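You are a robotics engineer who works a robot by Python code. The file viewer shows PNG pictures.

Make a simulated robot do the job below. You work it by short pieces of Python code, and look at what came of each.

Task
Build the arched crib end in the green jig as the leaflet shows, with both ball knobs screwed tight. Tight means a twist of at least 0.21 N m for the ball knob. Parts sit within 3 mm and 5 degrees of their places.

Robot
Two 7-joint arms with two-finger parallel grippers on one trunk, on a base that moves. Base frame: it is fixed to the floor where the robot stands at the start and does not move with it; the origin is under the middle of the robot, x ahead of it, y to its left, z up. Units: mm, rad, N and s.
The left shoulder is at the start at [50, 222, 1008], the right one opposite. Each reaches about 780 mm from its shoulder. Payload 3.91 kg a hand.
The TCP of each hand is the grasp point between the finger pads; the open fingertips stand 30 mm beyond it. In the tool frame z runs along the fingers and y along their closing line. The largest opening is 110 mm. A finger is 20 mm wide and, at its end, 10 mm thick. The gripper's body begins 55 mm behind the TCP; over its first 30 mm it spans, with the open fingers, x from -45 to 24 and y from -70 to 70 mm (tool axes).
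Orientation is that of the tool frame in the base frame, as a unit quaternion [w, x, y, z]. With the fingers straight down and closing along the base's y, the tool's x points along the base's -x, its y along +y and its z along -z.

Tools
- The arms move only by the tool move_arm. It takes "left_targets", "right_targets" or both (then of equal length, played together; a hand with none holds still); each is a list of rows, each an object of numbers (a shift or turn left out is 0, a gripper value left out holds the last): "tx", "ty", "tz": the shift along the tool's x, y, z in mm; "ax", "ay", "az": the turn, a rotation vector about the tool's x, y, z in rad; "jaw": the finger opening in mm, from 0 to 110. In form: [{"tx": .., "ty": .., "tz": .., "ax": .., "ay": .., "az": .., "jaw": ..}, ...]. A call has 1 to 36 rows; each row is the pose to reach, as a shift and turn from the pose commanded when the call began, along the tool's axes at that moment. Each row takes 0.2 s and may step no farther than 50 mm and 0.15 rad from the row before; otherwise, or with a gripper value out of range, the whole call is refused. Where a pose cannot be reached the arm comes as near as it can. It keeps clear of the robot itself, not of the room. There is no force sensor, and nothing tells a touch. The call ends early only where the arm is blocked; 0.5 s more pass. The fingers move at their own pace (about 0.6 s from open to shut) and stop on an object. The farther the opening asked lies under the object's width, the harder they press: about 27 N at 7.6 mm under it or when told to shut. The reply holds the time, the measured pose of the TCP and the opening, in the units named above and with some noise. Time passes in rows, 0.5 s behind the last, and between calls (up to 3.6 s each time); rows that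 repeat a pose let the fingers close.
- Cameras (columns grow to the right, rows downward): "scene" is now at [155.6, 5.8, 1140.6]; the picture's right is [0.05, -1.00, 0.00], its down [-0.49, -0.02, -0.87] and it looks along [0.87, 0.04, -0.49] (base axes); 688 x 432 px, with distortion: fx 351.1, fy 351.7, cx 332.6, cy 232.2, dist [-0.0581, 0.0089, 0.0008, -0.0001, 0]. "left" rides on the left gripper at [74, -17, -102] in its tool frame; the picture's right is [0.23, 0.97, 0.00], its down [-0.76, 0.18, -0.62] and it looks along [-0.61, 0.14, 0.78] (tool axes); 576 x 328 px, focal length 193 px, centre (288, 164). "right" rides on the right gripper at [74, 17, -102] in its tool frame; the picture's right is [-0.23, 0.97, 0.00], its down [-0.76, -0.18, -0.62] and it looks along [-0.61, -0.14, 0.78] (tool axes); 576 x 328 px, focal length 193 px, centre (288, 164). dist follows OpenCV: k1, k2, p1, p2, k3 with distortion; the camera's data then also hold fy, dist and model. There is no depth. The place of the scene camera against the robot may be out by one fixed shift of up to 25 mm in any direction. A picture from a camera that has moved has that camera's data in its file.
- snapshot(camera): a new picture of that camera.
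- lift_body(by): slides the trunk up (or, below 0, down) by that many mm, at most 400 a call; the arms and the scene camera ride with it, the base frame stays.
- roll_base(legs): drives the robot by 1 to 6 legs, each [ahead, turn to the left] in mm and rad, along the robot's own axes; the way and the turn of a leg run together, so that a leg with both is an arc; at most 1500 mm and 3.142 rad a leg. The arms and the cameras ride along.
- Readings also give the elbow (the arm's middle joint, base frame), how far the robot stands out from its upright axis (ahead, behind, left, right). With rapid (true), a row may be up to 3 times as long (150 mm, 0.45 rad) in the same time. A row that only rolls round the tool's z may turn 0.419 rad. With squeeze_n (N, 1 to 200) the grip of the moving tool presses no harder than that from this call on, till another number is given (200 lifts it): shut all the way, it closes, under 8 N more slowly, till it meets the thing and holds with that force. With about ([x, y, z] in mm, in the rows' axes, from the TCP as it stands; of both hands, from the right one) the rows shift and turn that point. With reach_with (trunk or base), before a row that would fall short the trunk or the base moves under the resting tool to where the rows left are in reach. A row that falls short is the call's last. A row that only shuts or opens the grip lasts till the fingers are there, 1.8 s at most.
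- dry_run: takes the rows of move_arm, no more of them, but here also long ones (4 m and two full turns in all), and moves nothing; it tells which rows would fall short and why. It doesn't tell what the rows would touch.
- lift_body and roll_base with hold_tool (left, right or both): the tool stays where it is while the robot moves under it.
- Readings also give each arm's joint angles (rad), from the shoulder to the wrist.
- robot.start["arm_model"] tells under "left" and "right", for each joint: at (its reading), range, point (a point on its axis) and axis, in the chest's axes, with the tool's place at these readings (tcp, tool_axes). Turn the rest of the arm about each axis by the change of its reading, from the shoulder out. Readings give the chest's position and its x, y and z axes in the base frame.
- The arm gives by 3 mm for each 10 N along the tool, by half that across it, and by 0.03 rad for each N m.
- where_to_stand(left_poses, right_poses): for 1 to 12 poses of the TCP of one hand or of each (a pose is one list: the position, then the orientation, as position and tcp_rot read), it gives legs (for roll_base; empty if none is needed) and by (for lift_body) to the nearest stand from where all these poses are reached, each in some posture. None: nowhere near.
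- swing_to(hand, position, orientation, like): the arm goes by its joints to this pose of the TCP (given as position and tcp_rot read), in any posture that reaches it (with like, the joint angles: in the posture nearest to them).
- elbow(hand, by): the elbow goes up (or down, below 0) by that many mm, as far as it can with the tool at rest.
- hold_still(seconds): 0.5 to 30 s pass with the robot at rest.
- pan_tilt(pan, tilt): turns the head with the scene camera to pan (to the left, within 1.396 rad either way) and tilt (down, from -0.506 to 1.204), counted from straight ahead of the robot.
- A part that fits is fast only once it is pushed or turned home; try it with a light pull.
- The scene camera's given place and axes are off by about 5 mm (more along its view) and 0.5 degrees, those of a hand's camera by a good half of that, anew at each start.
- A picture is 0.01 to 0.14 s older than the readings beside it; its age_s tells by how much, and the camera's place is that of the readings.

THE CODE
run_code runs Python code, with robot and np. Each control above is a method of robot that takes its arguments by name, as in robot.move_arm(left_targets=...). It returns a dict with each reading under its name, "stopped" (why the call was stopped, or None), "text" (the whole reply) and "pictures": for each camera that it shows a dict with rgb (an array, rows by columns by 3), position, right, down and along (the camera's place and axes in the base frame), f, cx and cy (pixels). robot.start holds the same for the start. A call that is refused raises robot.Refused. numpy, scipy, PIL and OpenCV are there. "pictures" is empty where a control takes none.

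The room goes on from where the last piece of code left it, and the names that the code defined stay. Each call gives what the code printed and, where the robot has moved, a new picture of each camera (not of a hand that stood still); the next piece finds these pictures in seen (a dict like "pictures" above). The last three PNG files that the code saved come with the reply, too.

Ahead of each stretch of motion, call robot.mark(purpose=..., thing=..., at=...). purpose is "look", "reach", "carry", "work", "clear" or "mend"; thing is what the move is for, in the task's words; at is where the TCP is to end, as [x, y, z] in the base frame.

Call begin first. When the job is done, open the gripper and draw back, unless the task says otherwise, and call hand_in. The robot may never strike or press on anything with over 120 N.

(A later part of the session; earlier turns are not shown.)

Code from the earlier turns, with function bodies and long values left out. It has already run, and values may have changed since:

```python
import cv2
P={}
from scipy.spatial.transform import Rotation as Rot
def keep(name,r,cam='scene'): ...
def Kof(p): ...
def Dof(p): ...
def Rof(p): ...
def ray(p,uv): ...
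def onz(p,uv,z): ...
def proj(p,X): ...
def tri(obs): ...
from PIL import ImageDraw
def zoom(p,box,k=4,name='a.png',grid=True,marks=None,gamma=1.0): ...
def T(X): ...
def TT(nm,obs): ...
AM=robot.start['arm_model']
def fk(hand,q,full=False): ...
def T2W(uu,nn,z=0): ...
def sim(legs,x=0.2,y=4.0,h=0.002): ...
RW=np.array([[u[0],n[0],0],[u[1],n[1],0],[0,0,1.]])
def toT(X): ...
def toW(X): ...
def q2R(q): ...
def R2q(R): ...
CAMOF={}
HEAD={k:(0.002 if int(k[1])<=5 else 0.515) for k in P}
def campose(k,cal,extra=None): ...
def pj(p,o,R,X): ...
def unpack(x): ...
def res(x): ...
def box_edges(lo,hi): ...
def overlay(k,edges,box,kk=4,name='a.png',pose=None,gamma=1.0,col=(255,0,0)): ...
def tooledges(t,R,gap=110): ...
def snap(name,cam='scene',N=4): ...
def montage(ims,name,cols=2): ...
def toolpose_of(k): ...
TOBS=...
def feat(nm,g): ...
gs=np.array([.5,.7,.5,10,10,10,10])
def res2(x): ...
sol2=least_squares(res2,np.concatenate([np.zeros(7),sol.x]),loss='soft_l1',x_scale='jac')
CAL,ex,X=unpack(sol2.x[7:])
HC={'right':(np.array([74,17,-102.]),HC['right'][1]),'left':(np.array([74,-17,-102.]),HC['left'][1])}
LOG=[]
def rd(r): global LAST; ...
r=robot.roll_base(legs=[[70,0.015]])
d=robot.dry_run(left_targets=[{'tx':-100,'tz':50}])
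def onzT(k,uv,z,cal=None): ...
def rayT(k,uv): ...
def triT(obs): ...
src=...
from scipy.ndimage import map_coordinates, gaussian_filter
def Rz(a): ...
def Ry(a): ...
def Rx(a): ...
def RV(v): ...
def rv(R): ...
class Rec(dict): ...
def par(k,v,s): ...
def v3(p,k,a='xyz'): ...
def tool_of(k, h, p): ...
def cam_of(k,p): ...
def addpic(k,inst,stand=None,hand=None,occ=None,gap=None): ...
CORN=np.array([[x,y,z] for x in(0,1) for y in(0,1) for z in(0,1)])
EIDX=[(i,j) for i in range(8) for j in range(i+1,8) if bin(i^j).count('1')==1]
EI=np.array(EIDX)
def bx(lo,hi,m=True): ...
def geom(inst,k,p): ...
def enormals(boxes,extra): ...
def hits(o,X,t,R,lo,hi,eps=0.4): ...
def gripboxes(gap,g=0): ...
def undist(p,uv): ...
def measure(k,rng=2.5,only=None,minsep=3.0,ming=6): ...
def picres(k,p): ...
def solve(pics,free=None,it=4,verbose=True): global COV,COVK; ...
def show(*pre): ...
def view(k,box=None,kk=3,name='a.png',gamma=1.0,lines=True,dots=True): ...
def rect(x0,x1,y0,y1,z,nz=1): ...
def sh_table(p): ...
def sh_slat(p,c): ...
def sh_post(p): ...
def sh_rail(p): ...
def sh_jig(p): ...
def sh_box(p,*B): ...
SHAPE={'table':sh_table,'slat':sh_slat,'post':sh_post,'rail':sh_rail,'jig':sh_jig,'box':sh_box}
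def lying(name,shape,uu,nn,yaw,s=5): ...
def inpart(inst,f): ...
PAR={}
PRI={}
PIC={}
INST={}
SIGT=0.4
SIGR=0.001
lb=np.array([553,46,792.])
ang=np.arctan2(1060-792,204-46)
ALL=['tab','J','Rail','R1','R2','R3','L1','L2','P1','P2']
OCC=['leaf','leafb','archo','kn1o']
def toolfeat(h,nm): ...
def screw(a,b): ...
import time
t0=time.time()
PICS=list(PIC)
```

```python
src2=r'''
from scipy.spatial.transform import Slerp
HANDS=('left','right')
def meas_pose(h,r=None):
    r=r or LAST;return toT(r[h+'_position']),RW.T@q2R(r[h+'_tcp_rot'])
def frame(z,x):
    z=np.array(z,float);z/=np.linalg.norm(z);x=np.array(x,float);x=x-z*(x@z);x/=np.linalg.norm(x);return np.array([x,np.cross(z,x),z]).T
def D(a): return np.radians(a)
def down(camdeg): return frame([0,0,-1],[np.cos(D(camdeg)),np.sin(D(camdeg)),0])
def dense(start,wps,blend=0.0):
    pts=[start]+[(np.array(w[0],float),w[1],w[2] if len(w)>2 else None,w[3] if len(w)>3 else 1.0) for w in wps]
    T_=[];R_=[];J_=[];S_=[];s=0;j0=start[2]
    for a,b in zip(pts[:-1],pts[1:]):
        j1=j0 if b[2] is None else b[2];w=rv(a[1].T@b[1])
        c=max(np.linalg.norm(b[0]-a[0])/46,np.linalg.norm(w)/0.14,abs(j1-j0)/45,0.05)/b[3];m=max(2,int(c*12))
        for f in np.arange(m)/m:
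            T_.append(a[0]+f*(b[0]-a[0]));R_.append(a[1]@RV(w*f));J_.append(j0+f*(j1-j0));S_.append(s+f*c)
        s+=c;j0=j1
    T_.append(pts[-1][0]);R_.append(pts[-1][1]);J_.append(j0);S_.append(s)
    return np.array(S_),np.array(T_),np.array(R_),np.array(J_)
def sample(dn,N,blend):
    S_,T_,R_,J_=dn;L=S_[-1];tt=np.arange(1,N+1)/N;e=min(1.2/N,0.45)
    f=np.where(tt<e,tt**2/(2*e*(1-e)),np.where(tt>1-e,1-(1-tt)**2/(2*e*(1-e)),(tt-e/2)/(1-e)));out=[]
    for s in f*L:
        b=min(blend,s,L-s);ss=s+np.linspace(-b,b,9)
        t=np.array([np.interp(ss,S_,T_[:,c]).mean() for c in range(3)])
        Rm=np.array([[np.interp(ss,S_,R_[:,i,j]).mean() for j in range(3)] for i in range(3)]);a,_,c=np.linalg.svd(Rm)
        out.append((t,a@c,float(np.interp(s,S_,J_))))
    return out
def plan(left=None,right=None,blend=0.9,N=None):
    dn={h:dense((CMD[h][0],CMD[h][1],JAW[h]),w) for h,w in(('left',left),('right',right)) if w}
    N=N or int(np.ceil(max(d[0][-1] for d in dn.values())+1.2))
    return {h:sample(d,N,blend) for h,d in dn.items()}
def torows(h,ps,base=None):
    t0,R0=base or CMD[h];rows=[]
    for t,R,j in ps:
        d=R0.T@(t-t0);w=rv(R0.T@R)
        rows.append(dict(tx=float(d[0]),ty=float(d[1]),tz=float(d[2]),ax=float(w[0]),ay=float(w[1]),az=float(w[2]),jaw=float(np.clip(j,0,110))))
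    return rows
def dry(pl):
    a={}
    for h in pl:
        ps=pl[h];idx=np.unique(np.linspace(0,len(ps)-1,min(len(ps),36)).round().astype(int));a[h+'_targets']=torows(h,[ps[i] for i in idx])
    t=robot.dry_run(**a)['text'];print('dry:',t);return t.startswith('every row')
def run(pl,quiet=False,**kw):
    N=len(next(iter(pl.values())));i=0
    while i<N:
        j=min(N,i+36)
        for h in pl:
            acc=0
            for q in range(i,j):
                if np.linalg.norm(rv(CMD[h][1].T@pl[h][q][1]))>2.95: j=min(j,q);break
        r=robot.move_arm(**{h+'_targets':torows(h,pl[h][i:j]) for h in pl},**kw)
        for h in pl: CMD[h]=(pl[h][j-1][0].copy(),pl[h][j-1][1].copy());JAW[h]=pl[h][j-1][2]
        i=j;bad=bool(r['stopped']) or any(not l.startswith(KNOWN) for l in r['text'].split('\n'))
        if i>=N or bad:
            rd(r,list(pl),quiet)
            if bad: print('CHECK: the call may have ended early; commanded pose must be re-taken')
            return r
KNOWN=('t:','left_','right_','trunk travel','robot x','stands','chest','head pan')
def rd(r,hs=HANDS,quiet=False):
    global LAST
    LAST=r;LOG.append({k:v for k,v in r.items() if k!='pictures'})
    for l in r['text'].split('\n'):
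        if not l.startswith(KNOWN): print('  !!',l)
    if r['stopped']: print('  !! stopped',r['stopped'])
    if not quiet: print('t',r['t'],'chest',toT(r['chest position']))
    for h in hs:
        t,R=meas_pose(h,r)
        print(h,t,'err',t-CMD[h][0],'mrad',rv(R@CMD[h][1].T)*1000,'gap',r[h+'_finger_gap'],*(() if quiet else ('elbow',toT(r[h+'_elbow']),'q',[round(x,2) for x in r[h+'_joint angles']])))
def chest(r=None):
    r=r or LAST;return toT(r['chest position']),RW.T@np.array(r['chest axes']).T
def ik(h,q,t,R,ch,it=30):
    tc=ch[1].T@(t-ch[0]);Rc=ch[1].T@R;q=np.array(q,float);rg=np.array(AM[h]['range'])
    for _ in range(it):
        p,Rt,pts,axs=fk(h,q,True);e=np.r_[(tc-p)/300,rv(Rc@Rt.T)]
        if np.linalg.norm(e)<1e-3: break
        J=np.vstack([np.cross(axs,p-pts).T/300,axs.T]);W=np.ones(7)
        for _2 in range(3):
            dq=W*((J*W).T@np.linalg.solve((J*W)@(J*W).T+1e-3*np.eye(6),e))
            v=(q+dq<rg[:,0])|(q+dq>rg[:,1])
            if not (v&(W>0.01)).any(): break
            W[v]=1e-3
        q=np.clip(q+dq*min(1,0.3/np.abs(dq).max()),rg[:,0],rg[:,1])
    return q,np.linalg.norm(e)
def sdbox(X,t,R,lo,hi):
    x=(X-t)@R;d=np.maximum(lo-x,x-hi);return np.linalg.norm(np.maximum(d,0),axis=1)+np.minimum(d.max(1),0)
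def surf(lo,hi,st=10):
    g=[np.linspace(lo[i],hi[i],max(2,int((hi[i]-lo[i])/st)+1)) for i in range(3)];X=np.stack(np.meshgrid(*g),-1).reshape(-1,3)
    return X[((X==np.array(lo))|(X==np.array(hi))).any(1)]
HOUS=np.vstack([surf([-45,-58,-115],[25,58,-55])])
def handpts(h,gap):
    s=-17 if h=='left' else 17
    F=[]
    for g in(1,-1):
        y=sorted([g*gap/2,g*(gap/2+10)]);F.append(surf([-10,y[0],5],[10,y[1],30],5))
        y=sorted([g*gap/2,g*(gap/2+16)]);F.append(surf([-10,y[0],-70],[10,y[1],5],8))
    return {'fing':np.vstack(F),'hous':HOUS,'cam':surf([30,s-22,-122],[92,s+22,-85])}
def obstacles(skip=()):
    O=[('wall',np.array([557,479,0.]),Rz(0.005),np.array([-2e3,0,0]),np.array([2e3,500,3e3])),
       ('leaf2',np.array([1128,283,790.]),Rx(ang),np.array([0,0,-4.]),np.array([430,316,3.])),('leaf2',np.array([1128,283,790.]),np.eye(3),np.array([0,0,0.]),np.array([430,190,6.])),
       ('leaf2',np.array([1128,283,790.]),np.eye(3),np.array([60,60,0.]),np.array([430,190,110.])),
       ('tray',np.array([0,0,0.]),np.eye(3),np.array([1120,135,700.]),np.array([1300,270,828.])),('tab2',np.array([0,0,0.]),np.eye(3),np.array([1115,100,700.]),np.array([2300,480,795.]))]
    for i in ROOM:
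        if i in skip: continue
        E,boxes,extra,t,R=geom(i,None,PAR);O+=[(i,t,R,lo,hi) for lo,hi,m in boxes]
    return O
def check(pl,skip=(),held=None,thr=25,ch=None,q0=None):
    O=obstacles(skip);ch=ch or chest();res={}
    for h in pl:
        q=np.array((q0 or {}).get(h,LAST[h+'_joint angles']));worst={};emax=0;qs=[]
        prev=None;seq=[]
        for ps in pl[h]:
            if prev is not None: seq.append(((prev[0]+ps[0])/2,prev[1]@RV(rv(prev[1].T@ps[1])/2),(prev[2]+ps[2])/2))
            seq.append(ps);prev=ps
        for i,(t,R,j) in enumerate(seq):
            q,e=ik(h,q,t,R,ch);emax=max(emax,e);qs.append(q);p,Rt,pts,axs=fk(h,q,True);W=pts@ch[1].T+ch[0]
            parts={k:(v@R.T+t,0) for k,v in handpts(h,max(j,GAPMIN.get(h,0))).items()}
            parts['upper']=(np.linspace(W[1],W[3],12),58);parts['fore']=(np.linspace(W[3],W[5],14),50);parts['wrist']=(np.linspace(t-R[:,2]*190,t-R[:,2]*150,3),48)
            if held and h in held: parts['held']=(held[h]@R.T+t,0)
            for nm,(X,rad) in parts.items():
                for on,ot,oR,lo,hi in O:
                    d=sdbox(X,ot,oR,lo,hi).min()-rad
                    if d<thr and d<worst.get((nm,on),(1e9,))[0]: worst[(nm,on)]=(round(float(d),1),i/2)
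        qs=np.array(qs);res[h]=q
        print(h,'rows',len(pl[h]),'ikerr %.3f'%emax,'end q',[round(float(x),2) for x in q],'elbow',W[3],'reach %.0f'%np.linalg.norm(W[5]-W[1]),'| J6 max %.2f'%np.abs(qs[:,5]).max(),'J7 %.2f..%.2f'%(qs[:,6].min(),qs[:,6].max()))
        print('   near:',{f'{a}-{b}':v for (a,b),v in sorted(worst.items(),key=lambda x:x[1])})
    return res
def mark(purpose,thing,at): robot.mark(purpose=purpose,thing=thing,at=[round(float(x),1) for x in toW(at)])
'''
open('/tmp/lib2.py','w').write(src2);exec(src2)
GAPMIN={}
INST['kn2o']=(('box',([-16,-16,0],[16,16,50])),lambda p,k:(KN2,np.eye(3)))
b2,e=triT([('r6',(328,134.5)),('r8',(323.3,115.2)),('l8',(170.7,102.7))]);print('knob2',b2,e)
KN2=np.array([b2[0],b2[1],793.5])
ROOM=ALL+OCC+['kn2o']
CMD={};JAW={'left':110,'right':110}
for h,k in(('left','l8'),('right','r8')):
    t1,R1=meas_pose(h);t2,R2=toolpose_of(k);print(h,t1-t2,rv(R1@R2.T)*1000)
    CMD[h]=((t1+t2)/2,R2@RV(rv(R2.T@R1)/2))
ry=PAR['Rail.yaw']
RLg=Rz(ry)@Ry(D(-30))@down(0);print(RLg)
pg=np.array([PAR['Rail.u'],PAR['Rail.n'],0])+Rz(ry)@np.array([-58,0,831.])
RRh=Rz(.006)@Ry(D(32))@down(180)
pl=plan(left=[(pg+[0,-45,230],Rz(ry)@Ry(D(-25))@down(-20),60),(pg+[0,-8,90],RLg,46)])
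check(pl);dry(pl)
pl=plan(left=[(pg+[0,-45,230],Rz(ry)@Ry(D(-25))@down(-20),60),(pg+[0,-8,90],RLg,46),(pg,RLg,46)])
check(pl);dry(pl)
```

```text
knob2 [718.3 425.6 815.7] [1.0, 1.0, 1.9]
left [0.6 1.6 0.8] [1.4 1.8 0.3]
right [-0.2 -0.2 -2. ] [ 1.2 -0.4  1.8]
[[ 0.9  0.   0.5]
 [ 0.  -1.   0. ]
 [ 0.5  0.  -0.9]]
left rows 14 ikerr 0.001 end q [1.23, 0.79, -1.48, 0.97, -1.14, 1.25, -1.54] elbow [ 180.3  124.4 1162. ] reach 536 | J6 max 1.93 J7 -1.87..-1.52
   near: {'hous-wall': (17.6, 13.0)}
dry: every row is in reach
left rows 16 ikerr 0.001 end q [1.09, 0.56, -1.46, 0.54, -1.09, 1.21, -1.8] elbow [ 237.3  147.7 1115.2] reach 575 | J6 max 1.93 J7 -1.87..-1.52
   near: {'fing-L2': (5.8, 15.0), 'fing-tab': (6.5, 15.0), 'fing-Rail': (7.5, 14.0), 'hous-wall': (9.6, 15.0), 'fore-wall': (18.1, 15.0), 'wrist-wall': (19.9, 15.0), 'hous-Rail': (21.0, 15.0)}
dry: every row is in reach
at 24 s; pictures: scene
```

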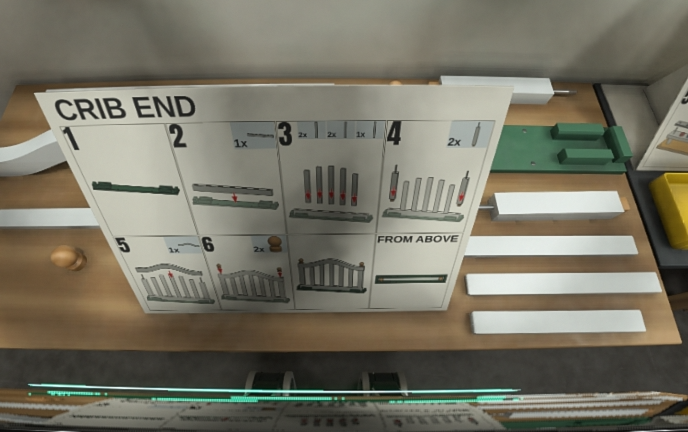

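```python
for k,(x,y,hd) in {'l0':(0.2,4.0,0.002),'l5':(0.2,4.0,0.002),'l6':(536.5,-516.3,0.515),'l8':(596.6,-479.4,0.525)}.items():
    t,R=toolpose_of(k);t2,R2=toolpose_of('r'+k[1]);print(k,R.T@(t2-t),rv(R.T@R2)*1000)
RRh=Rz(.006)@Ry(D(32))@down(180)
pl=plan(left=[(pg+[0,-45,230],Rz(ry)@Ry(D(-25))@down(-20),60),(pg+[0,-8,90],RLg,46)],right=[((760,322,1170),RRh,60)])
check(pl)
if dry(pl):
    mark('reach','bottom rail',pg+[0,-8,90])
    r=run(pl)
    snap('l9','left');snap('r9','right')
```

```text
l0 [   9.6 -347.9  -40.5] [-0.   0.1  2. ]
l5 [   8.3 -347.7  -39.1] [-1.1 -3.   2.2]
l6 [   8.4 -346.2  -40.8] [0.6 2.1 1.7]
l8 [   7.7 -346.9  -41.9] [-0.3  0.3  3.4]
left rows 14 ikerr 0.001 end q [1.23, 0.79, -1.48, 0.97, -1.14, 1.25, -1.54] elbow [ 180.3  124.4 1162. ] reach 536 | J6 max 1.93 J7 -1.87..-1.52
   near: {'hous-wall': (17.6, 13.0)}
right rows 14 ikerr 0.001 end q [1.75, 0.9, -1.5, 1.67, -1.04, 1.37, -0.8] elbow [1044.3  107.8 1272. ] reach 424 | J6 max 2.00 J7 -1.90..-0.80
   near: {}
dry: every row is in reach
  !! left joints allow a turn about the tool's z of: [1.396, -4.887]
  !! right joints allow a turn about the tool's z of: [4.189, -2.269]
t 27.4 chest [ 600.9 -137.7 1231.2]
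left [310.3 404.1 921. ] err [3.4 1.9 0. ] mrad [0.8 0.7 1. ] gap 46.2 elbow [ 181.3  130.  1171.9] q [1.3, 0.79, -1.61, 0.96, -1.05, 1.22, -1.56]
right [ 761.5  322.1 1170.1] err [1.5 0.1 0.1] mrad [-1.4  0.5 -0.9] gap 60.4 elbow [1045.1  100.3 1295.7] q [1.91, 0.9, -1.71, 1.66, -0.94, 1.29, -0.85]
CHECK: the call may have ended early; commanded pose must be re-taken
at 27 s; pictures: scene, right, left
```

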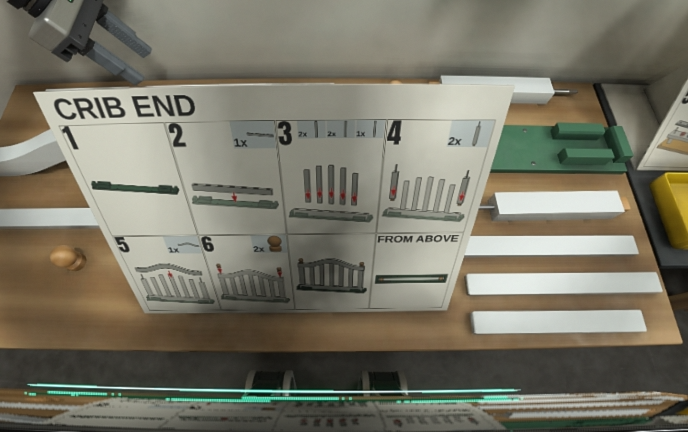

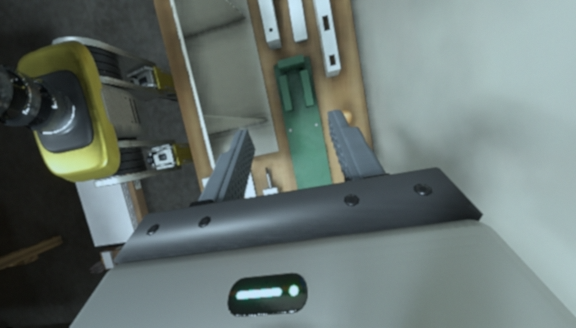

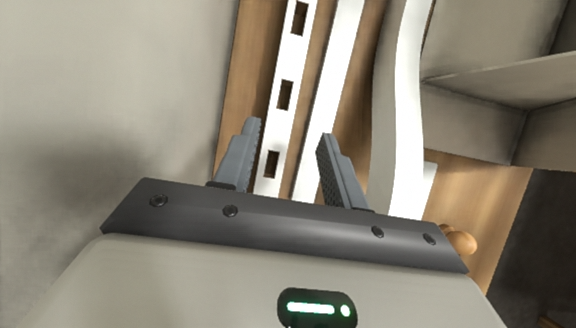

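```python
KNOWN=KNOWN+('left joints allow','right joints allow')
SIGT=0.7;SIGR=0.0013
for k in PIC:
    for a in 'xyz': PRI[k+'.'+a]=(0,SIGT)
    for a in 'abc': PRI[k+'.'+a]=(0,SIGR)
def fuse(k,r=None):
    h=CAMOF[k];t1,R1=meas_pose(h,r);t2,R2=toolpose_of(k);dt=(t1-t2)/2;dr=rv(R1@R2.T)/2
    for i,a in enumerate('xyz'): par(k+'.'+a,dt[i],SIGT/1.41)
    for i,a in enumerate('abc'): par(k+'.'+a,dr[i],SIGR/1.41)
    return 2*dt,2000*dr
def gaps(): return {h:LAST[h+'_finger_gap'] for h in HANDS}
addpic('l9',ALL,occ=OCC,gap=gaps());addpic('r9',ALL,occ=OCC,gap=gaps());print(fuse('l9'),fuse('r9'))
for rng in(4,2,1.5):
    for k in('l9','r9'): measure(k,rng)
    solve(['l9','r9'],free=lambda x:x[:3] in('l9.','r9.'),it=1)
PICS+=['l9','r9'];solve(PICS,it=2)
def showall(): show('scene.','shift.','left.','right.','bias.','table.','slat.','post.','rail.','jig.','tab.','J.','Rail.','R1.','R2.','R3.','L1.','L2.','P1.','P2.')
showall();show('l9.','r9.')
view('l9',(200,0,440,215),5,'a.png');zoom('l9',(250,0,330,200),7,'b.png');view('r9',(230,0,390,200),5,'c.png')
```

```text
(array([ 2.1,  0.5, -0.3]), array([ 2.3,  1.8, -1.3])) (array([-0.8,  1.1,  0. ]), array([-0.7, -0.6,  1.6]))
fit: {'l9': (36, 1.7), 'r9': (49, 0.62)}
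fit: {'l9': (35, 1.62), 'r9': (54, 0.67)}
fit: {'l9': (35, 1.6), 'r9': (52, 0.64)}
fit: {'r6': (113, 0.52), 'l6': (92, 0.62), 'r8': (113, 0.69), 'l8': (82, 0.73), 's6': (118, 0.44), 's7': (121, 0.41), 's8': (119, 0.51), 'l0': (8, 0.68), 'r0': (9, 0.31), 'l5': (31, 0.81), 'r5': (13, 0.68), 's0': (57, 0.57), 's1': (14, 0.31), 's5': (56, 0.27), 'l9': (35, 0.29), 'r9': (52, 0.5)}
scene. x=1.8(1.5) y=2.3(1.1) z=1.3(1.1) a=3.2m(0.7) b=4.5m(0.8) c=-4.4m(0.9)
shift. x=12.0(1.0) y=-5.0(1.6) z=-7.0(1.4)
left. x=-1.6(0.1) y=-0.3(0.3) z=-1.2(0.6) a=1.9m(0.8) b=3.9m(0.7) c=-0.6m(0.8)
right. x=0.0(0.1) y=2.7(0.3) z=-1.4(0.6) a=-1.7m(0.9) b=-3.3m(0.8) c=0.5m(0.8)
bias. scene=0.1(0.0) left=0.2(0.0) right=0.5(0.0)
table. z=794.3(0.6) L=1108.4(1.1) W=478.1(0.5)
slat. Ls=247.5(0.3) Lm=279.9(0.4) Ll=292.2(0.4) w=29.6(0.1) t=11.8(0.1)
post. L=200.6(0.3) w=35.7(0.1) h=27.1(0.2) tw=21.0(0.3) tt=10.7(0.5) tl=19.7(0.2) sl=68.0(4.0)
rail. L=499.5(0.6) w=27.8(0.1) h=42.0(0.2) p=75.1(0.1) pe=228.3(0.4) sl=30.8(0.2) sw=12.8(0.1) el=23.2(0.5) ew=12.6(0.5)
jig. L=545.2(0.7) W=90.0(0.2) t=10.8(0.2) h=33.1(0.2) b0=155.8(0.2) b1=235.9(0.3) g=32.9(0.2) go=67.8(0.2) e0=252.7(0.3) e1=271.0(0.3) ew=59.7(0.2) su=110.2(0.2) sn=32.5(0.2)
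tab. u=557.6(0.4) n=239.7(0.3) yaw=6.0m(0.9)
J. u=832.3(0.4) n=323.0(0.4) yaw=7.1m(1.0)
Rail. u=365.1(0.4) n=409.8(0.4) yaw=9.8m(1.0)
R1. u=928.5(0.6) n=36.4(0.6) yaw=-4.6m(1.1)
R2. u=949.3(0.6) n=90.6(0.6) yaw=3.9m(1.1)
R3. u=936.3(0.5) n=148.4(0.5) yaw=5.4m(1.1)
L1. u=206.6(0.5) n=193.1(0.4) yaw=10.4m(1.5)
L2. u=380.3(0.4) n=355.3(0.3) yaw=-14.0m(1.3)
P1. u=959.7(0.6) n=212.6(0.5) yaw=27.8m(1.2)
P2. u=904.0(0.5) n=444.0(0.5) yaw=3148.2m(1.6)
l9. x=0.6(0.4) y=-0.3(0.4) z=-0.1(0.4) a=-0.1m(0.7) b=1.0m(0.9) c=-1.1m(0.7)
r9. x=0.1(0.4) y=1.2(0.4) z=0.2(0.4) a=0.2m(0.8) b=-0.8m(0.8) c=0.2m(0.8)
at 27 s; pictures: a.png, b.png, c.png
```

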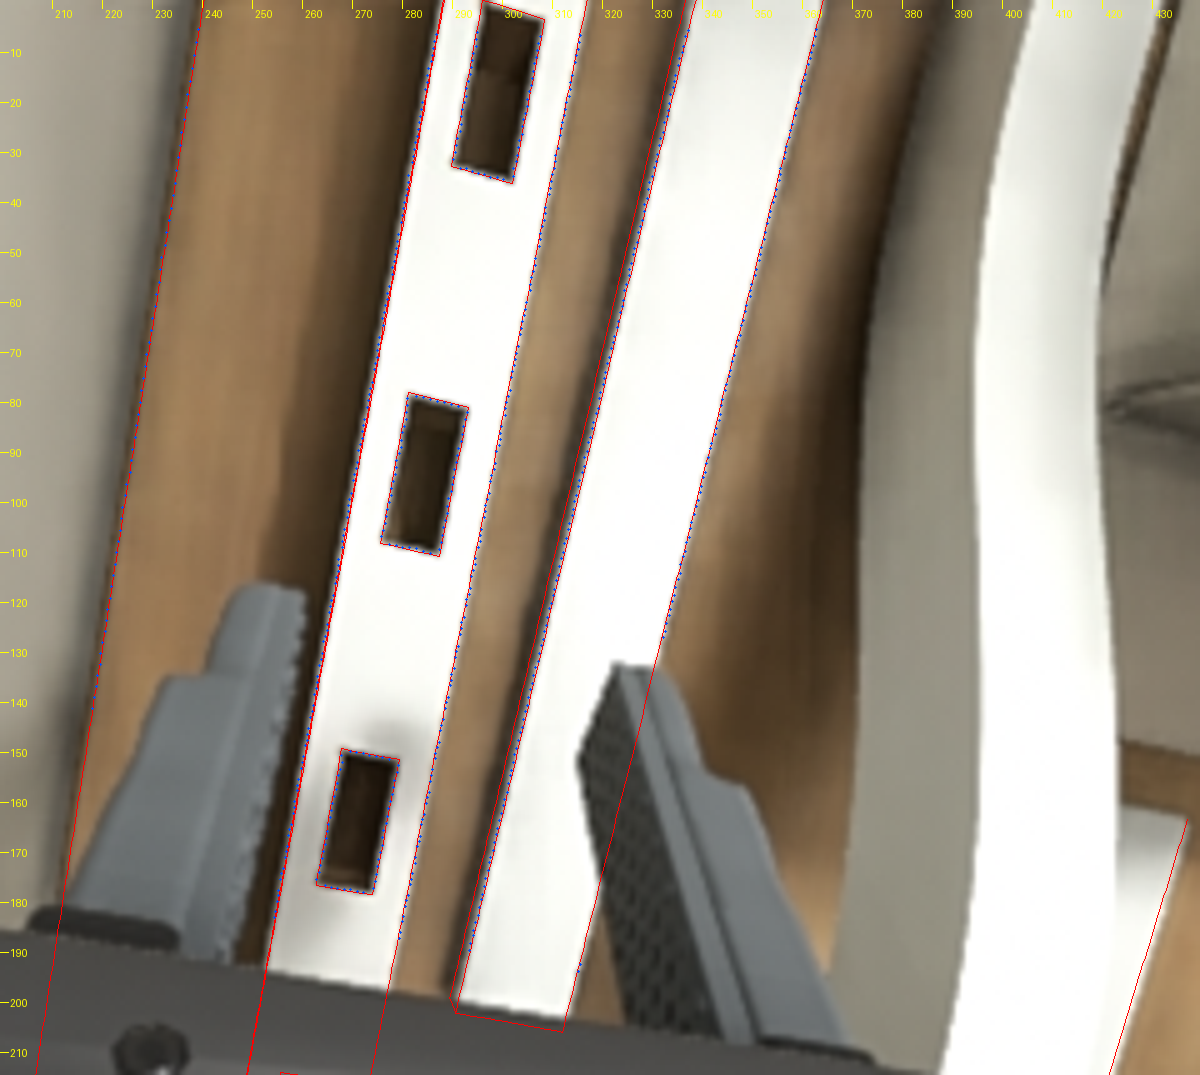

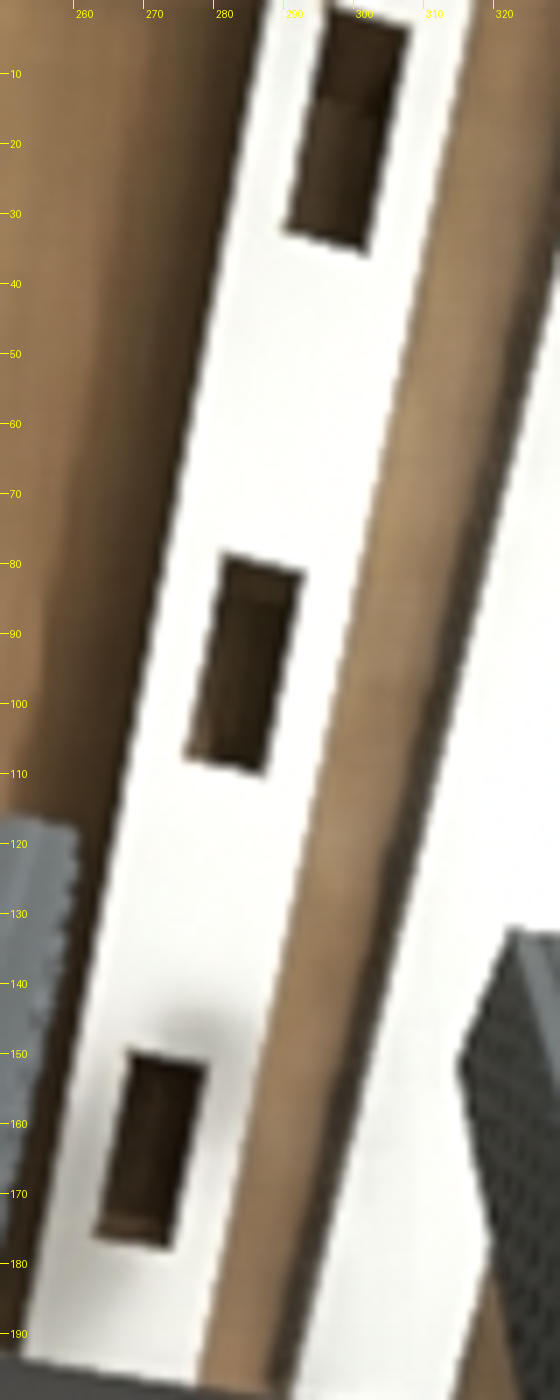

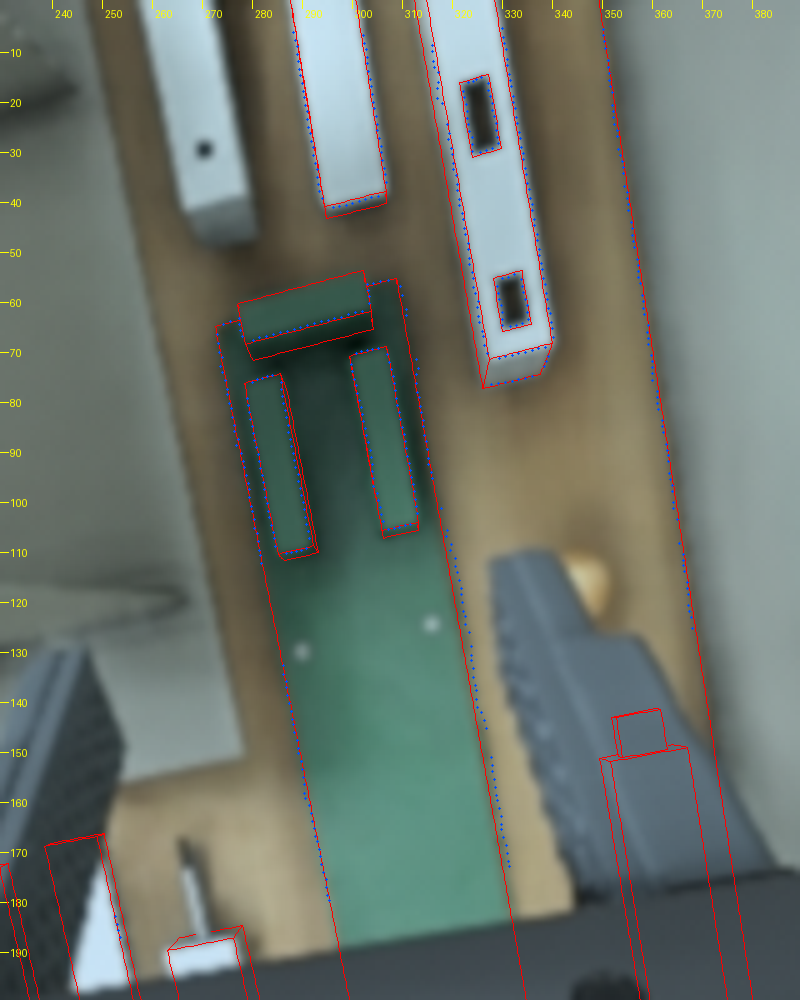

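```python
def resync(k,w=1.0):
    h=CAMOF[k];t,R=tool_of(k,h,PAR);d=t-CMD[h][0];a=rv(R@CMD[h][1].T)
    CMD[h]=(CMD[h][0]+w*d,RV(w*a)@CMD[h][1]);print('resync',h,d,a*1000)
resync('l9',0.8);resync('r9',0.7)
def grip(h,j=0,**kw):
    t,R=CMD[h];return run({h:[(t,R,j)]},quiet=True,**kw)
ry=PAR['Rail.yaw'];RLg=Rz(ry)@Ry(D(-30))@down(0)
pg=np.array([PAR['Rail.u'],PAR['Rail.n'],0])+Rz(ry)@np.array([-58,0,832.])
pl=plan(left=[(pg+[0,0,40],RLg,46,0.8),(pg,RLg,46,0.5)]);check(pl)
mark('reach','bottom rail',pg)
r=run(pl)
snap('l10','left');addpic('l10',ALL,occ=OCC,gap=gaps());print(fuse('l10'))
r=grip('left')
snap('l11','left');addpic('l11',ALL,occ=OCC,gap=gaps());print(fuse('l11'))
```

```text
resync left [1.9 1.1 0.1] [-1.6 -0.2  1.2]
resync right [2.4 0.3 0.3] [-0.4  0.3 -2.2]
left rows 5 ikerr 0.001 end q [1.13, 0.58, -1.58, 0.58, -0.99, 1.19, -1.8] elbow [ 232.9  148.2 1120.2] reach 573 | J6 max 1.21 J7 -1.80..-1.58
   near: {'fing-L2': (5.3, 4.0), 'fing-tab': (6.7, 4.0), 'fing-Rail': (8.7, 1.5), 'hous-wall': (10.5, 3.0), 'fore-wall': (19.0, 3.0), 'wrist-wall': (20.8, 3.0), 'hous-Rail': (20.9, 4.0)}
t 28.9 chest [ 600.9 -137.7 1231.3]
left [307.8 408.9 833.9] err [ 0.7 -0.3  1.9] mrad [ 1.3  0.9 -1.4] gap 46.2 elbow [ 234.4  148.  1121.3] q [1.13, 0.58, -1.56, 0.56, -1.0, 1.19, -1.8]
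(array([ 2. , -0.3,  1.1]), array([3.5, 1.9, 0.1]))
left [307.6 408.9 833.7] err [ 0.5 -0.4  1.7] mrad [ 1.3  0.9 -1.4] gap 27.8
(array([ 2. , -0.3,  1. ]), array([ 2.6,  1.2, -0.4]))
at 29 s; pictures: scene, left
```

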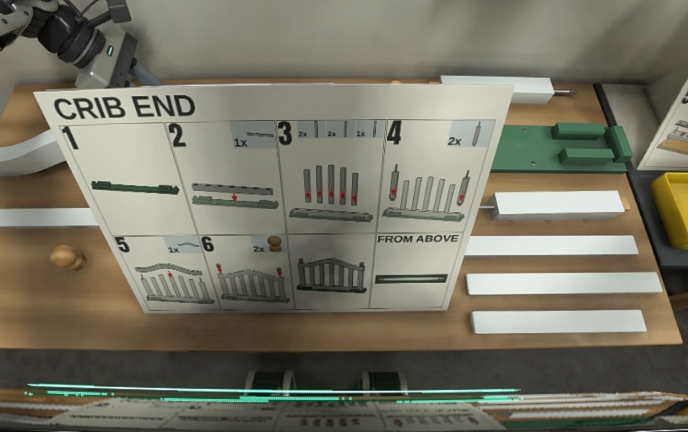

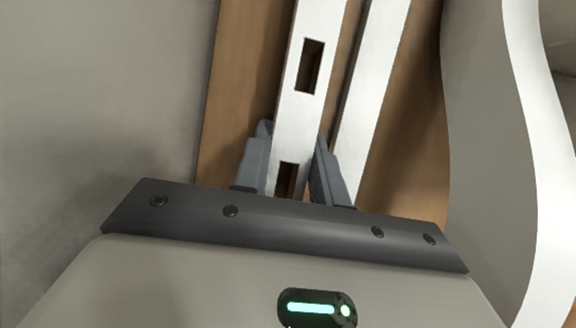

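```python
for rng in(4,2,1.5):
    measure('l10',rng);solve(['l10'],free=lambda x:x[:4]=='l10.',it=1)
PICS+=['l10'];solve(PICS,it=1,verbose=False);show('l10.','left.','rail.','slat.','table.','Rail.')
def held(name,shape,h,t,R,st=2.0,sr=0.02):
    for a in 'xyz': par(name+'.'+a,0,st if np.isscalar(st) else st['xyz'.index(a)])
    for a in 'abc': par(name+'.'+a,0,sr if np.isscalar(sr) else sr['abc'.index(a)])
    def rel(p): 
        Q=RV(v3(p,name+'.','abc'));c=np.array([0,0,15.]);return Q@(t-c)+c+v3(p,name+'.'),Q@R
    REL[name]=rel
    def pose(p,k):
        tt,Rt=tool_of(k,h,p) if k else CMD[h];a,b=rel(p);return tt+Rt@a,Rt@b
    INST[name]=(shape,pose)
REL={}
def relpose(inst,k,h):
    t,R=INST[inst][1](PAR,k);tt,Rt=tool_of(k,h,PAR);return Rt.T@(t-tt),Rt.T@R
a_,b_=relpose('Rail','l10','left');print(a_,rv(b_@Ry(D(-30)).T@Rx(np.pi))*1000)
held('RailL',('rail',),'left',a_,b_)
ROOM.remove('Rail')
def heldpts(name):
    a,b=REL[name](PAR);sh=INST[name][0];B=SHAPE[sh[0]](PAR,*sh[1:])[0]
    return np.vstack([surf(lo,hi,12) for lo,hi,m in B])@b.T+a
RLh=Rz(.007)@Ry(D(-30))@down(0);pLh=np.array([638,322,1100.])
pl=plan(left=[(pg+[0,-3,45],RLg,0,0.6),(pg+[10,-35,170],RLg,0),((520,330,1090),RLh,0),(pLh,RLh,0)])
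GAPMIN={'left':28}
check(pl,held={'left':heldpts('RailL')})
if dry(pl):
    mark('carry','bottom rail',pLh)
    r=run(pl)
    snap('l12','left');snap('r12','right');snap('s12')
```

```text
fit: {'l10': (29, 0.8)}
fit: {'l10': (32, 0.9)}
fit: {'l10': (32, 0.8)}
l10. x=1.4(0.3) y=-0.0(0.3) z=0.3(0.3) a=1.2m(0.8) b=0.9m(0.9) c=-0.1m(0.7)
left. x=-1.6(0.1) y=-0.4(0.3) z=-1.1(0.6) a=1.9m(0.8) b=4.1m(0.7) c=-0.7m(0.8)
rail. L=499.6(0.6) w=27.5(0.1) h=42.0(0.2) p=75.1(0.1) pe=228.3(0.3) sl=31.0(0.1) sw=12.9(0.1) el=23.3(0.5) ew=12.7(0.5)
slat. Ls=247.5(0.3) Lm=279.8(0.4) Ll=292.2(0.4) w=29.5(0.1) t=11.7(0.1)
table. z=794.3(0.6) L=1108.3(1.0) W=478.3(0.5)
Rail. u=364.9(0.3) n=409.8(0.3) yaw=10.2m(0.9)
[30.7 -0.1 62.5] [    1.  -1047.3    -2.1]
left rows 14 ikerr 0.000 end q [1.68, 0.39, -1.61, 1.58, -1.26, 1.09, -0.43] elbow [ 283.9  194.  1261.3] reach 442 | J6 max 1.25 J7 -1.76..-0.43
   near: {'held-tab': (9.6, 0.0), 'hous-wall': (11.2, 0.0), 'fing-L2': (14.9, 0.0), 'fing-tab': (17.4, 0.0), 'fore-wall': (19.7, 0.0), 'wrist-wall': (21.5, 0.0), 'held-L2': (22.4, 0.0)}
dry: every row is in reach
t 32.7 chest [ 600.5 -137.  1229.3]
left [ 638.5  320.  1099.9] err [ 0.5 -2.  -0.1] mrad [-0.2  7.3  2.1] gap 27.8 elbow [ 282.8  192.2 1261.2] q [1.69, 0.39, -1.62, 1.58, -1.25, 1.09, -0.42]
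at 33 s; pictures: scene, left
```

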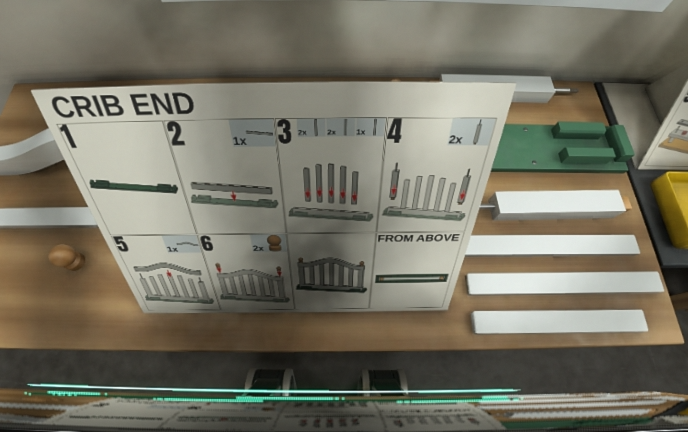

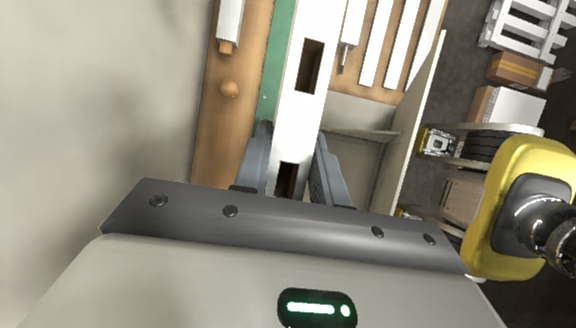

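```python
STAT=[i for i in ALL if i!='Rail'];OCC=OCC+['kn2o'] if 'kn2o' not in OCC else OCC
g=gaps()
addpic('l12',STAT+['RailL'],hand={'right':'r12'},occ=OCC,gap=g);addpic('r12',STAT+['RailL'],hand={'left':'l12'},occ=OCC,gap=g);addpic('s12',STAT+['RailL'],hand={'left':'l12','right':'r12'},occ=OCC,gap=g)
print(fuse('l12'),fuse('r12'))
def quick(ks,insts=(),rngs=(4,2,1.5),only=None):
    pre=tuple(k+'.' for k in ks)+tuple(i+'.' for i in insts)
    for rng in rngs:
        for k in ks: measure(k,rng,only=only)
        solve(ks,free=lambda x:x.startswith(pre),it=2,verbose=rng==rngs[-1])
    show(*pre)
quick(['l12','r12','s12'],['RailL'])
t,R=INST['RailL'][1](PAR,'l12');print('rail',t,rv(R)*1000)
view('r12',(130,0,480,220),4,'a.png');view('l12',(170,0,470,220),4,'b.png')
```

```text
(array([1.9, 0.7, 0. ]), array([ 0.5,  1.2, -0. ])) (array([-1.1,  0.4, -0.8]), array([-0.6, -1.8,  0.5]))
fit: {'l12': (57, 0.55), 'r12': (41, 0.47), 's12': (117, 0.61)}
l12. x=1.9(0.2) y=0.9(0.2) z=0.7(0.2) a=-0.8m(0.5) b=0.8m(0.6) c=-0.7m(0.5)
r12. x=-0.9(0.2) y=0.1(0.2) z=-0.6(0.3) a=-0.1m(0.6) b=-1.7m(0.7) c=-0.0m(0.7)
s12. x=1.6(0.2) y=-0.0(0.2) z=-0.8(0.2) a=-0.2m(0.4) b=-0.2m(0.3) c=-0.5m(0.2)
RailL. x=0.1(0.1) y=0.1(0.1) z=0.1(0.2) a=2.3m(6.9) b=1.8m(1.1) c=2.6m(4.3)
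rail [ 696.1  320.8 1061.4] [2.7 5.3 9.2]
at 33 s; pictures: a.png, b.png
```

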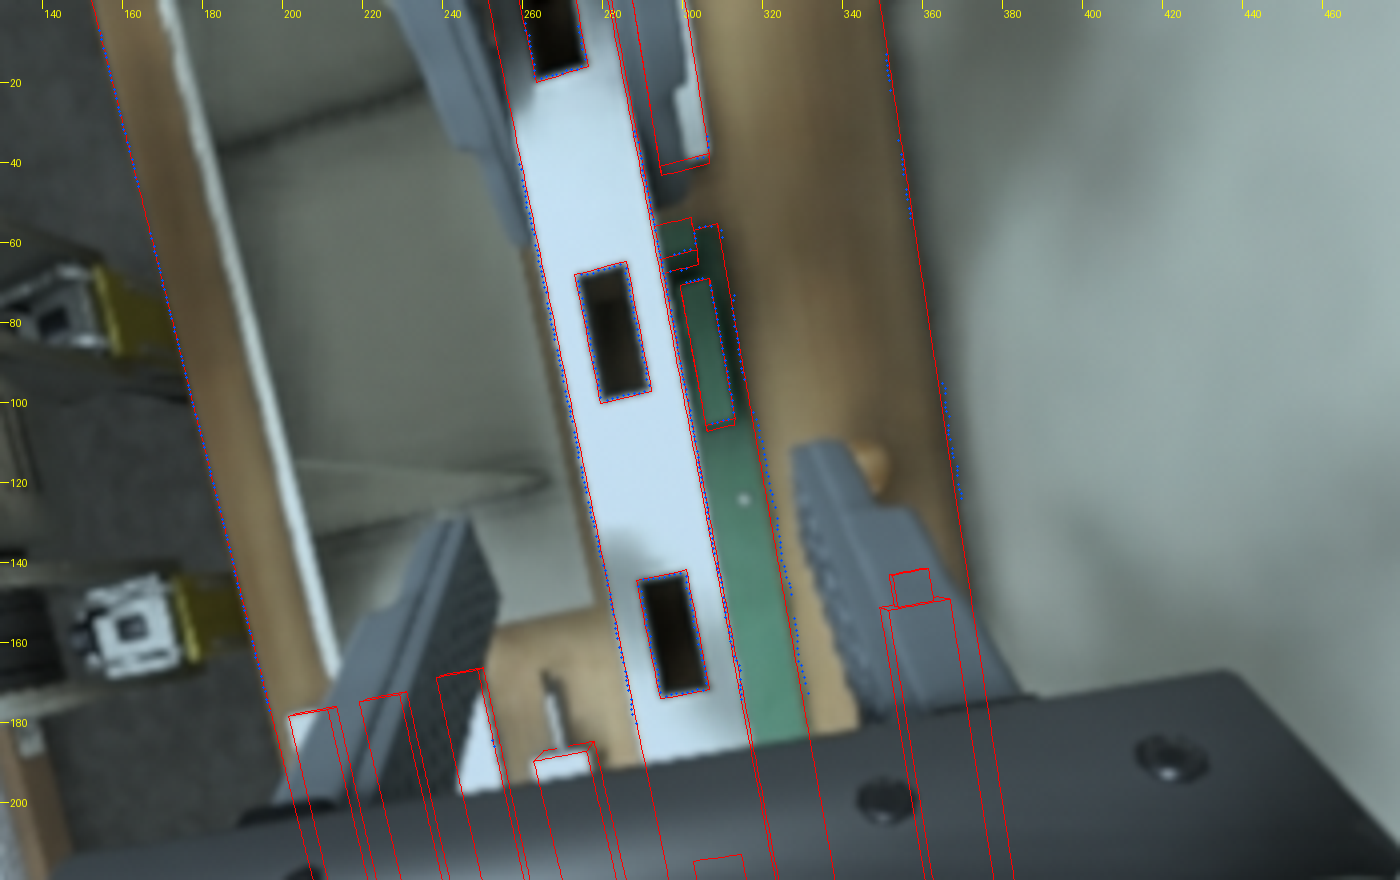

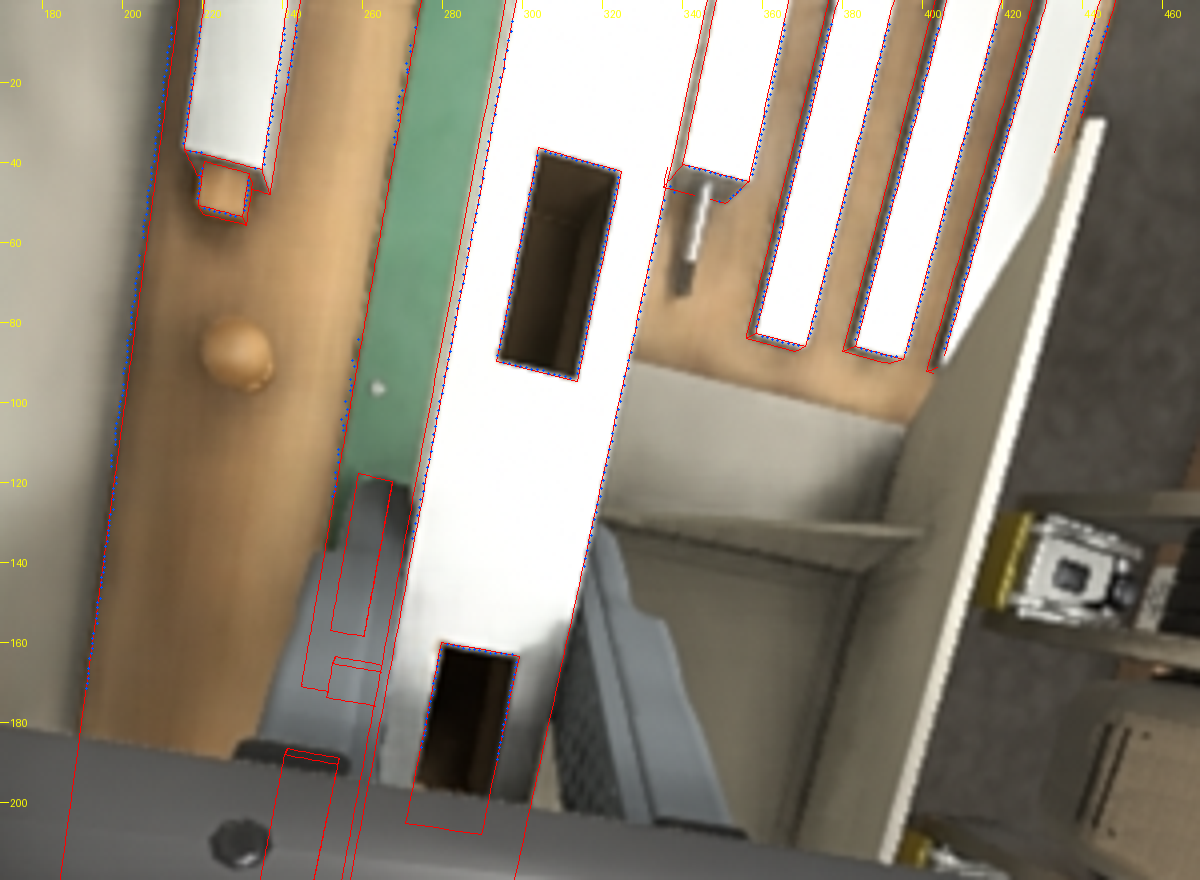

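```python
PICS+=['l12','r12','s12']
tr,Rr_=INST['RailL'][1](PAR,'l12')
RRg=Rz(rv(Rr_)[2])@Ry(D(32)+rv(Rr_)[1])@down(180);pRg=tr+Rr_@np.array([20,0,40.])
pl=plan(right=[(pRg-RRg[:,2]*30,RRg,46,0.8),(pRg,RRg,46,0.5)])
if dry(pl):
    mark('reach','bottom rail (hand-over)',pRg)
    r=run(pl);rd(r,['left'],True)
    if not r['stopped'] and np.linalg.norm(meas_pose('right')[0]-pRg)<4:
        r=grip('right');rd(r,['left'],True)
        snap('l13','left');snap('r13','right')
```

```text
dry: every row is in reach
t 33.9 chest [ 602.1 -137.6 1232.6]
right [ 715.1  320.2 1099.6] err [-1.2 -0.6 -1.7] mrad [0.4 4.4 3.7] gap 46.3 elbow [1026.9  124.7 1273.6] q [1.78, 0.82, -1.76, 1.73, -1.04, 1.09, -0.81]
left [ 638.2  320.3 1100. ] err [ 0.2 -1.7  0. ] mrad [0.1 3.  2.1] gap 27.8
right [ 715.   320.6 1099.3] err [-1.3 -0.2 -2. ] mrad [0.8 2.5 1.7] gap 28.0
left [ 637.6  320.7 1099.6] err [-0.4 -1.3 -0.4] mrad [0.3 2.6 1.2] gap 27.8
at 35 s; pictures: scene, right
```

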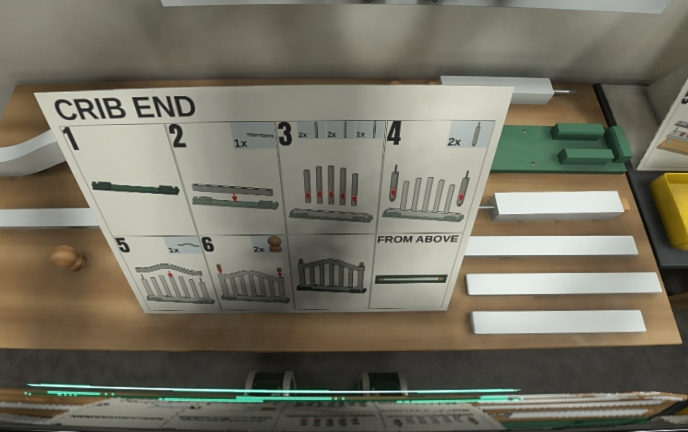

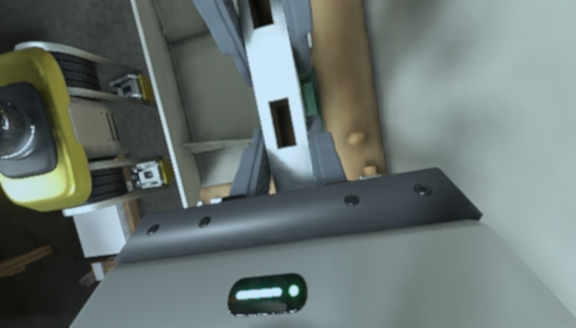

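```python
g=gaps()
addpic('l13',STAT+['RailL'],hand={'right':'r13'},occ=OCC,gap=g);addpic('r13',STAT+['RailL'],hand={'left':'l13'},occ=OCC,gap=g);print(fuse('l13'),fuse('r13'))
quick(['l13','r13'],[])
t,R=INST['RailL'][1](PAR,'r13');tt,Rt=tool_of('r13','right',PAR)
held('RailR',('rail',),'right',Rt.T@(t-tt),Rt.T@R)
def tool_for(name,t,R):
    a,b=REL[name](PAR);Rt=R@b.T;return t-Rt@a,Rt
def jigpose(): return np.array([PAR['J.u'],PAR['J.n'],PAR['table.z']+PAR['jig.t']]),Rz(PAR['J.yaw'])
tj,Rj=jigpose()
pT,RT=tool_for('RailR',tj+[0,0,36],Rj);print(pT)
pl=plan(right=[(CMD['right'][0]+[5,0,-60],CMD['right'][1],0),(pT+[-10,0,60],RT,0),(pT,RT,0,0.7)])
GAPMIN={'right':28}
check(pl,held={'right':heldpts('RailR')},thr=40)
if dry(pl):
    mark('clear','bottom rail (left hand lets go)',CMD['left'][0])
    grip('left',80)
    mark('carry','bottom rail',pT)
    r=run(pl)
    snap('l14','left');snap('r14','right');snap('s14')
```

```text
(array([2.2, 1.1, 0.6]), array([0.6, 1.6, 1.5])) (array([-1.3, -0.6, -2.6]), array([ 3.1, -2.6, -0.5]))
fit: {'l13': (50, 0.74), 'r13': (28, 0.48)}
l13. x=2.3(0.2) y=0.5(0.2) z=1.1(0.2) a=-0.8m(0.6) b=-0.2m(0.7) c=0.4m(0.5)
r13. x=-1.0(0.2) y=-0.5(0.2) z=-1.2(0.3) a=1.6m(0.7) b=-2.1m(0.7) c=-0.8m(0.7)
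[852.  323.3 880.6]
right rows 8 ikerr 0.000 end q [1.31, 0.95, -1.84, 1.4, -1.0, 0.91, -1.46] elbow [1055.6   92.5 1178.8] reach 473 | J6 max 1.06 J7 -1.46..-0.81
   near: {'held-J': (14.0, 7.0)}
dry: every row is in reach
left [ 637.5  319.2 1100.5] err [-0.5 -2.8  0.5] mrad [3.  1.9 1.9] gap 79.8
t 38.0 chest [ 601.7 -137.4 1234. ]
right [852.4 324.6 880. ] err [ 0.5  1.3 -0.6] mrad [ 3.5 -2.   3.2] gap 28.0 elbow [1053.5   94.8 1176.8] q [1.3, 0.94, -1.84, 1.39, -1.0, 0.9, -1.47]
at 38 s; pictures: scene, right, left
```

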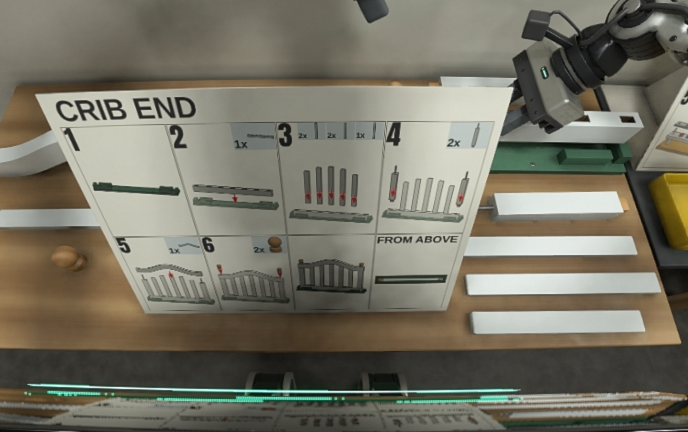

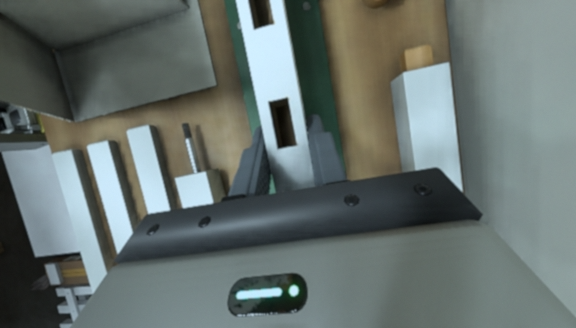

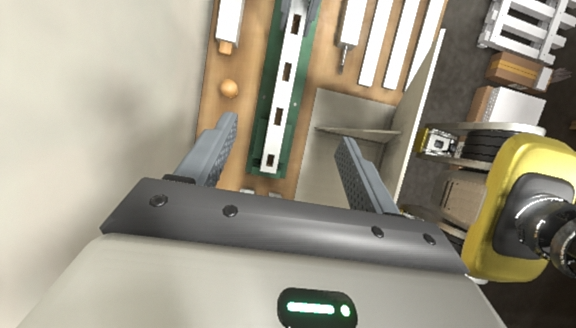

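```python
g=gaps()
addpic('l14',STAT+['RailR'],hand={'right':'r14'},occ=OCC,gap=g);addpic('r14',STAT+['RailR'],hand={'left':'l14'},occ=OCC,gap=g);addpic('s14',STAT+['RailR'],hand={'left':'l14','right':'r14'},occ=OCC,gap=g)
print(fuse('l14'),fuse('r14'))
quick(['l14','r14','s14'],['RailR'],(3,2,1.5))
PICS+=['l13','r13','l14','r14','s14'];solve(PICS,it=1,verbose=False);showall()
t,R=INST['RailR'][1](PAR,'r14');tj,Rj=jigpose();print('rail-jig',t-tj,rv(R@Rj.T)*1000)
view('l14',(210,0,370,200),6,'a.png');view('s14',(490,0,688,190),6,'b.png');view('r14',(150,0,470,210),4,'c.png')
```

```text
(array([0.8, 0.8, 0.8]), array([3.3, 0.9, 1.5])) (array([-0.5,  1.3,  0.2]), array([ 0.2, -1.8,  0. ]))
fit: {'l14': (89, 0.89), 'r14': (75, 1.08), 's14': (106, 0.44)}
l14. x=0.2(0.2) y=0.8(0.2) z=0.7(0.2) a=0.2m(0.6) b=0.2m(0.7) c=1.0m(0.4)
r14. x=-0.3(0.1) y=0.3(0.1) z=-0.8(0.1) a=0.3m(0.4) b=-0.8m(0.7) c=-0.4m(0.3)
s14. x=1.4(0.2) y=-0.1(0.2) z=-0.6(0.2) a=0.0m(0.5) b=-0.1m(0.3) c=-0.4m(0.2)
RailR. x=0.0(0.1) y=0.0(0.1) z=-0.0(0.1) a=-1.4m(4.2) b=1.9m(1.0) c=-1.2m(2.6)
scene. x=2.4(1.5) y=2.3(1.0) z=1.8(1.0) a=3.9m(0.6) b=3.7m(0.6) c=-4.8m(0.7)
shift. x=11.6(0.9) y=-5.4(1.5) z=-7.4(1.2)
left. x=-1.7(0.1) y=-0.7(0.2) z=-1.1(0.5) a=1.4m(0.6) b=5.3m(0.5) c=-0.6m(0.6)
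right. x=0.0(0.1) y=2.4(0.2) z=-1.2(0.5) a=-2.2m(0.6) b=-3.1m(0.6) c=0.3m(0.7)
bias. scene=0.1(0.0) left=0.3(0.0) right=0.5(0.0)
table. z=794.4(0.5) L=1107.3(0.8) W=477.9(0.4)
slat. Ls=247.0(0.2) Lm=279.5(0.3) Ll=291.6(0.3) w=29.5(0.1) t=11.7(0.1)
post. L=199.9(0.2) w=35.5(0.1) h=27.6(0.1) tw=21.2(0.1) tt=10.9(0.3) tl=20.1(0.1) sl=68.0(4.0)
rail. L=499.8(0.5) w=27.7(0.1) h=41.7(0.1) p=75.1(0.1) pe=228.3(0.2) sl=30.9(0.1) sw=13.0(0.0) el=23.1(0.3) ew=12.8(0.3)
jig. L=544.6(0.5) W=90.1(0.1) t=10.7(0.1) h=32.9(0.2) b0=155.7(0.2) b1=235.7(0.2) g=33.5(0.2) go=67.7(0.1) e0=252.5(0.2) e1=270.8(0.3) ew=59.7(0.2) su=110.1(0.2) sn=32.4(0.2)
tab. u=557.1(0.3) n=239.8(0.2) yaw=6.9m(0.6)
J. u=831.9(0.3) n=323.1(0.2) yaw=7.1m(0.7)
Rail. u=365.0(0.3) n=409.6(0.2) yaw=10.3m(0.7)
R1. u=928.0(0.4) n=36.7(0.4) yaw=-4.2m(0.8)
R2. u=948.8(0.4) n=90.8(0.3) yaw=4.6m(0.7)
R3. u=935.7(0.3) n=148.6(0.3) yaw=6.3m(0.8)
L1. u=206.6(0.4) n=192.7(0.3) yaw=11.3m(1.2)
L2. u=380.2(0.3) n=355.0(0.2) yaw=-13.1m(1.0)
P1. u=958.7(0.3) n=212.4(0.3) yaw=29.7m(0.8)
P2. u=903.2(0.3) n=443.5(0.3) yaw=3148.2m(1.1)
rail-jig [ 0.5  0.3 34.6] [5.8 0.8 3.4]
at 38 s; pictures: a.png, b.png, c.png
```

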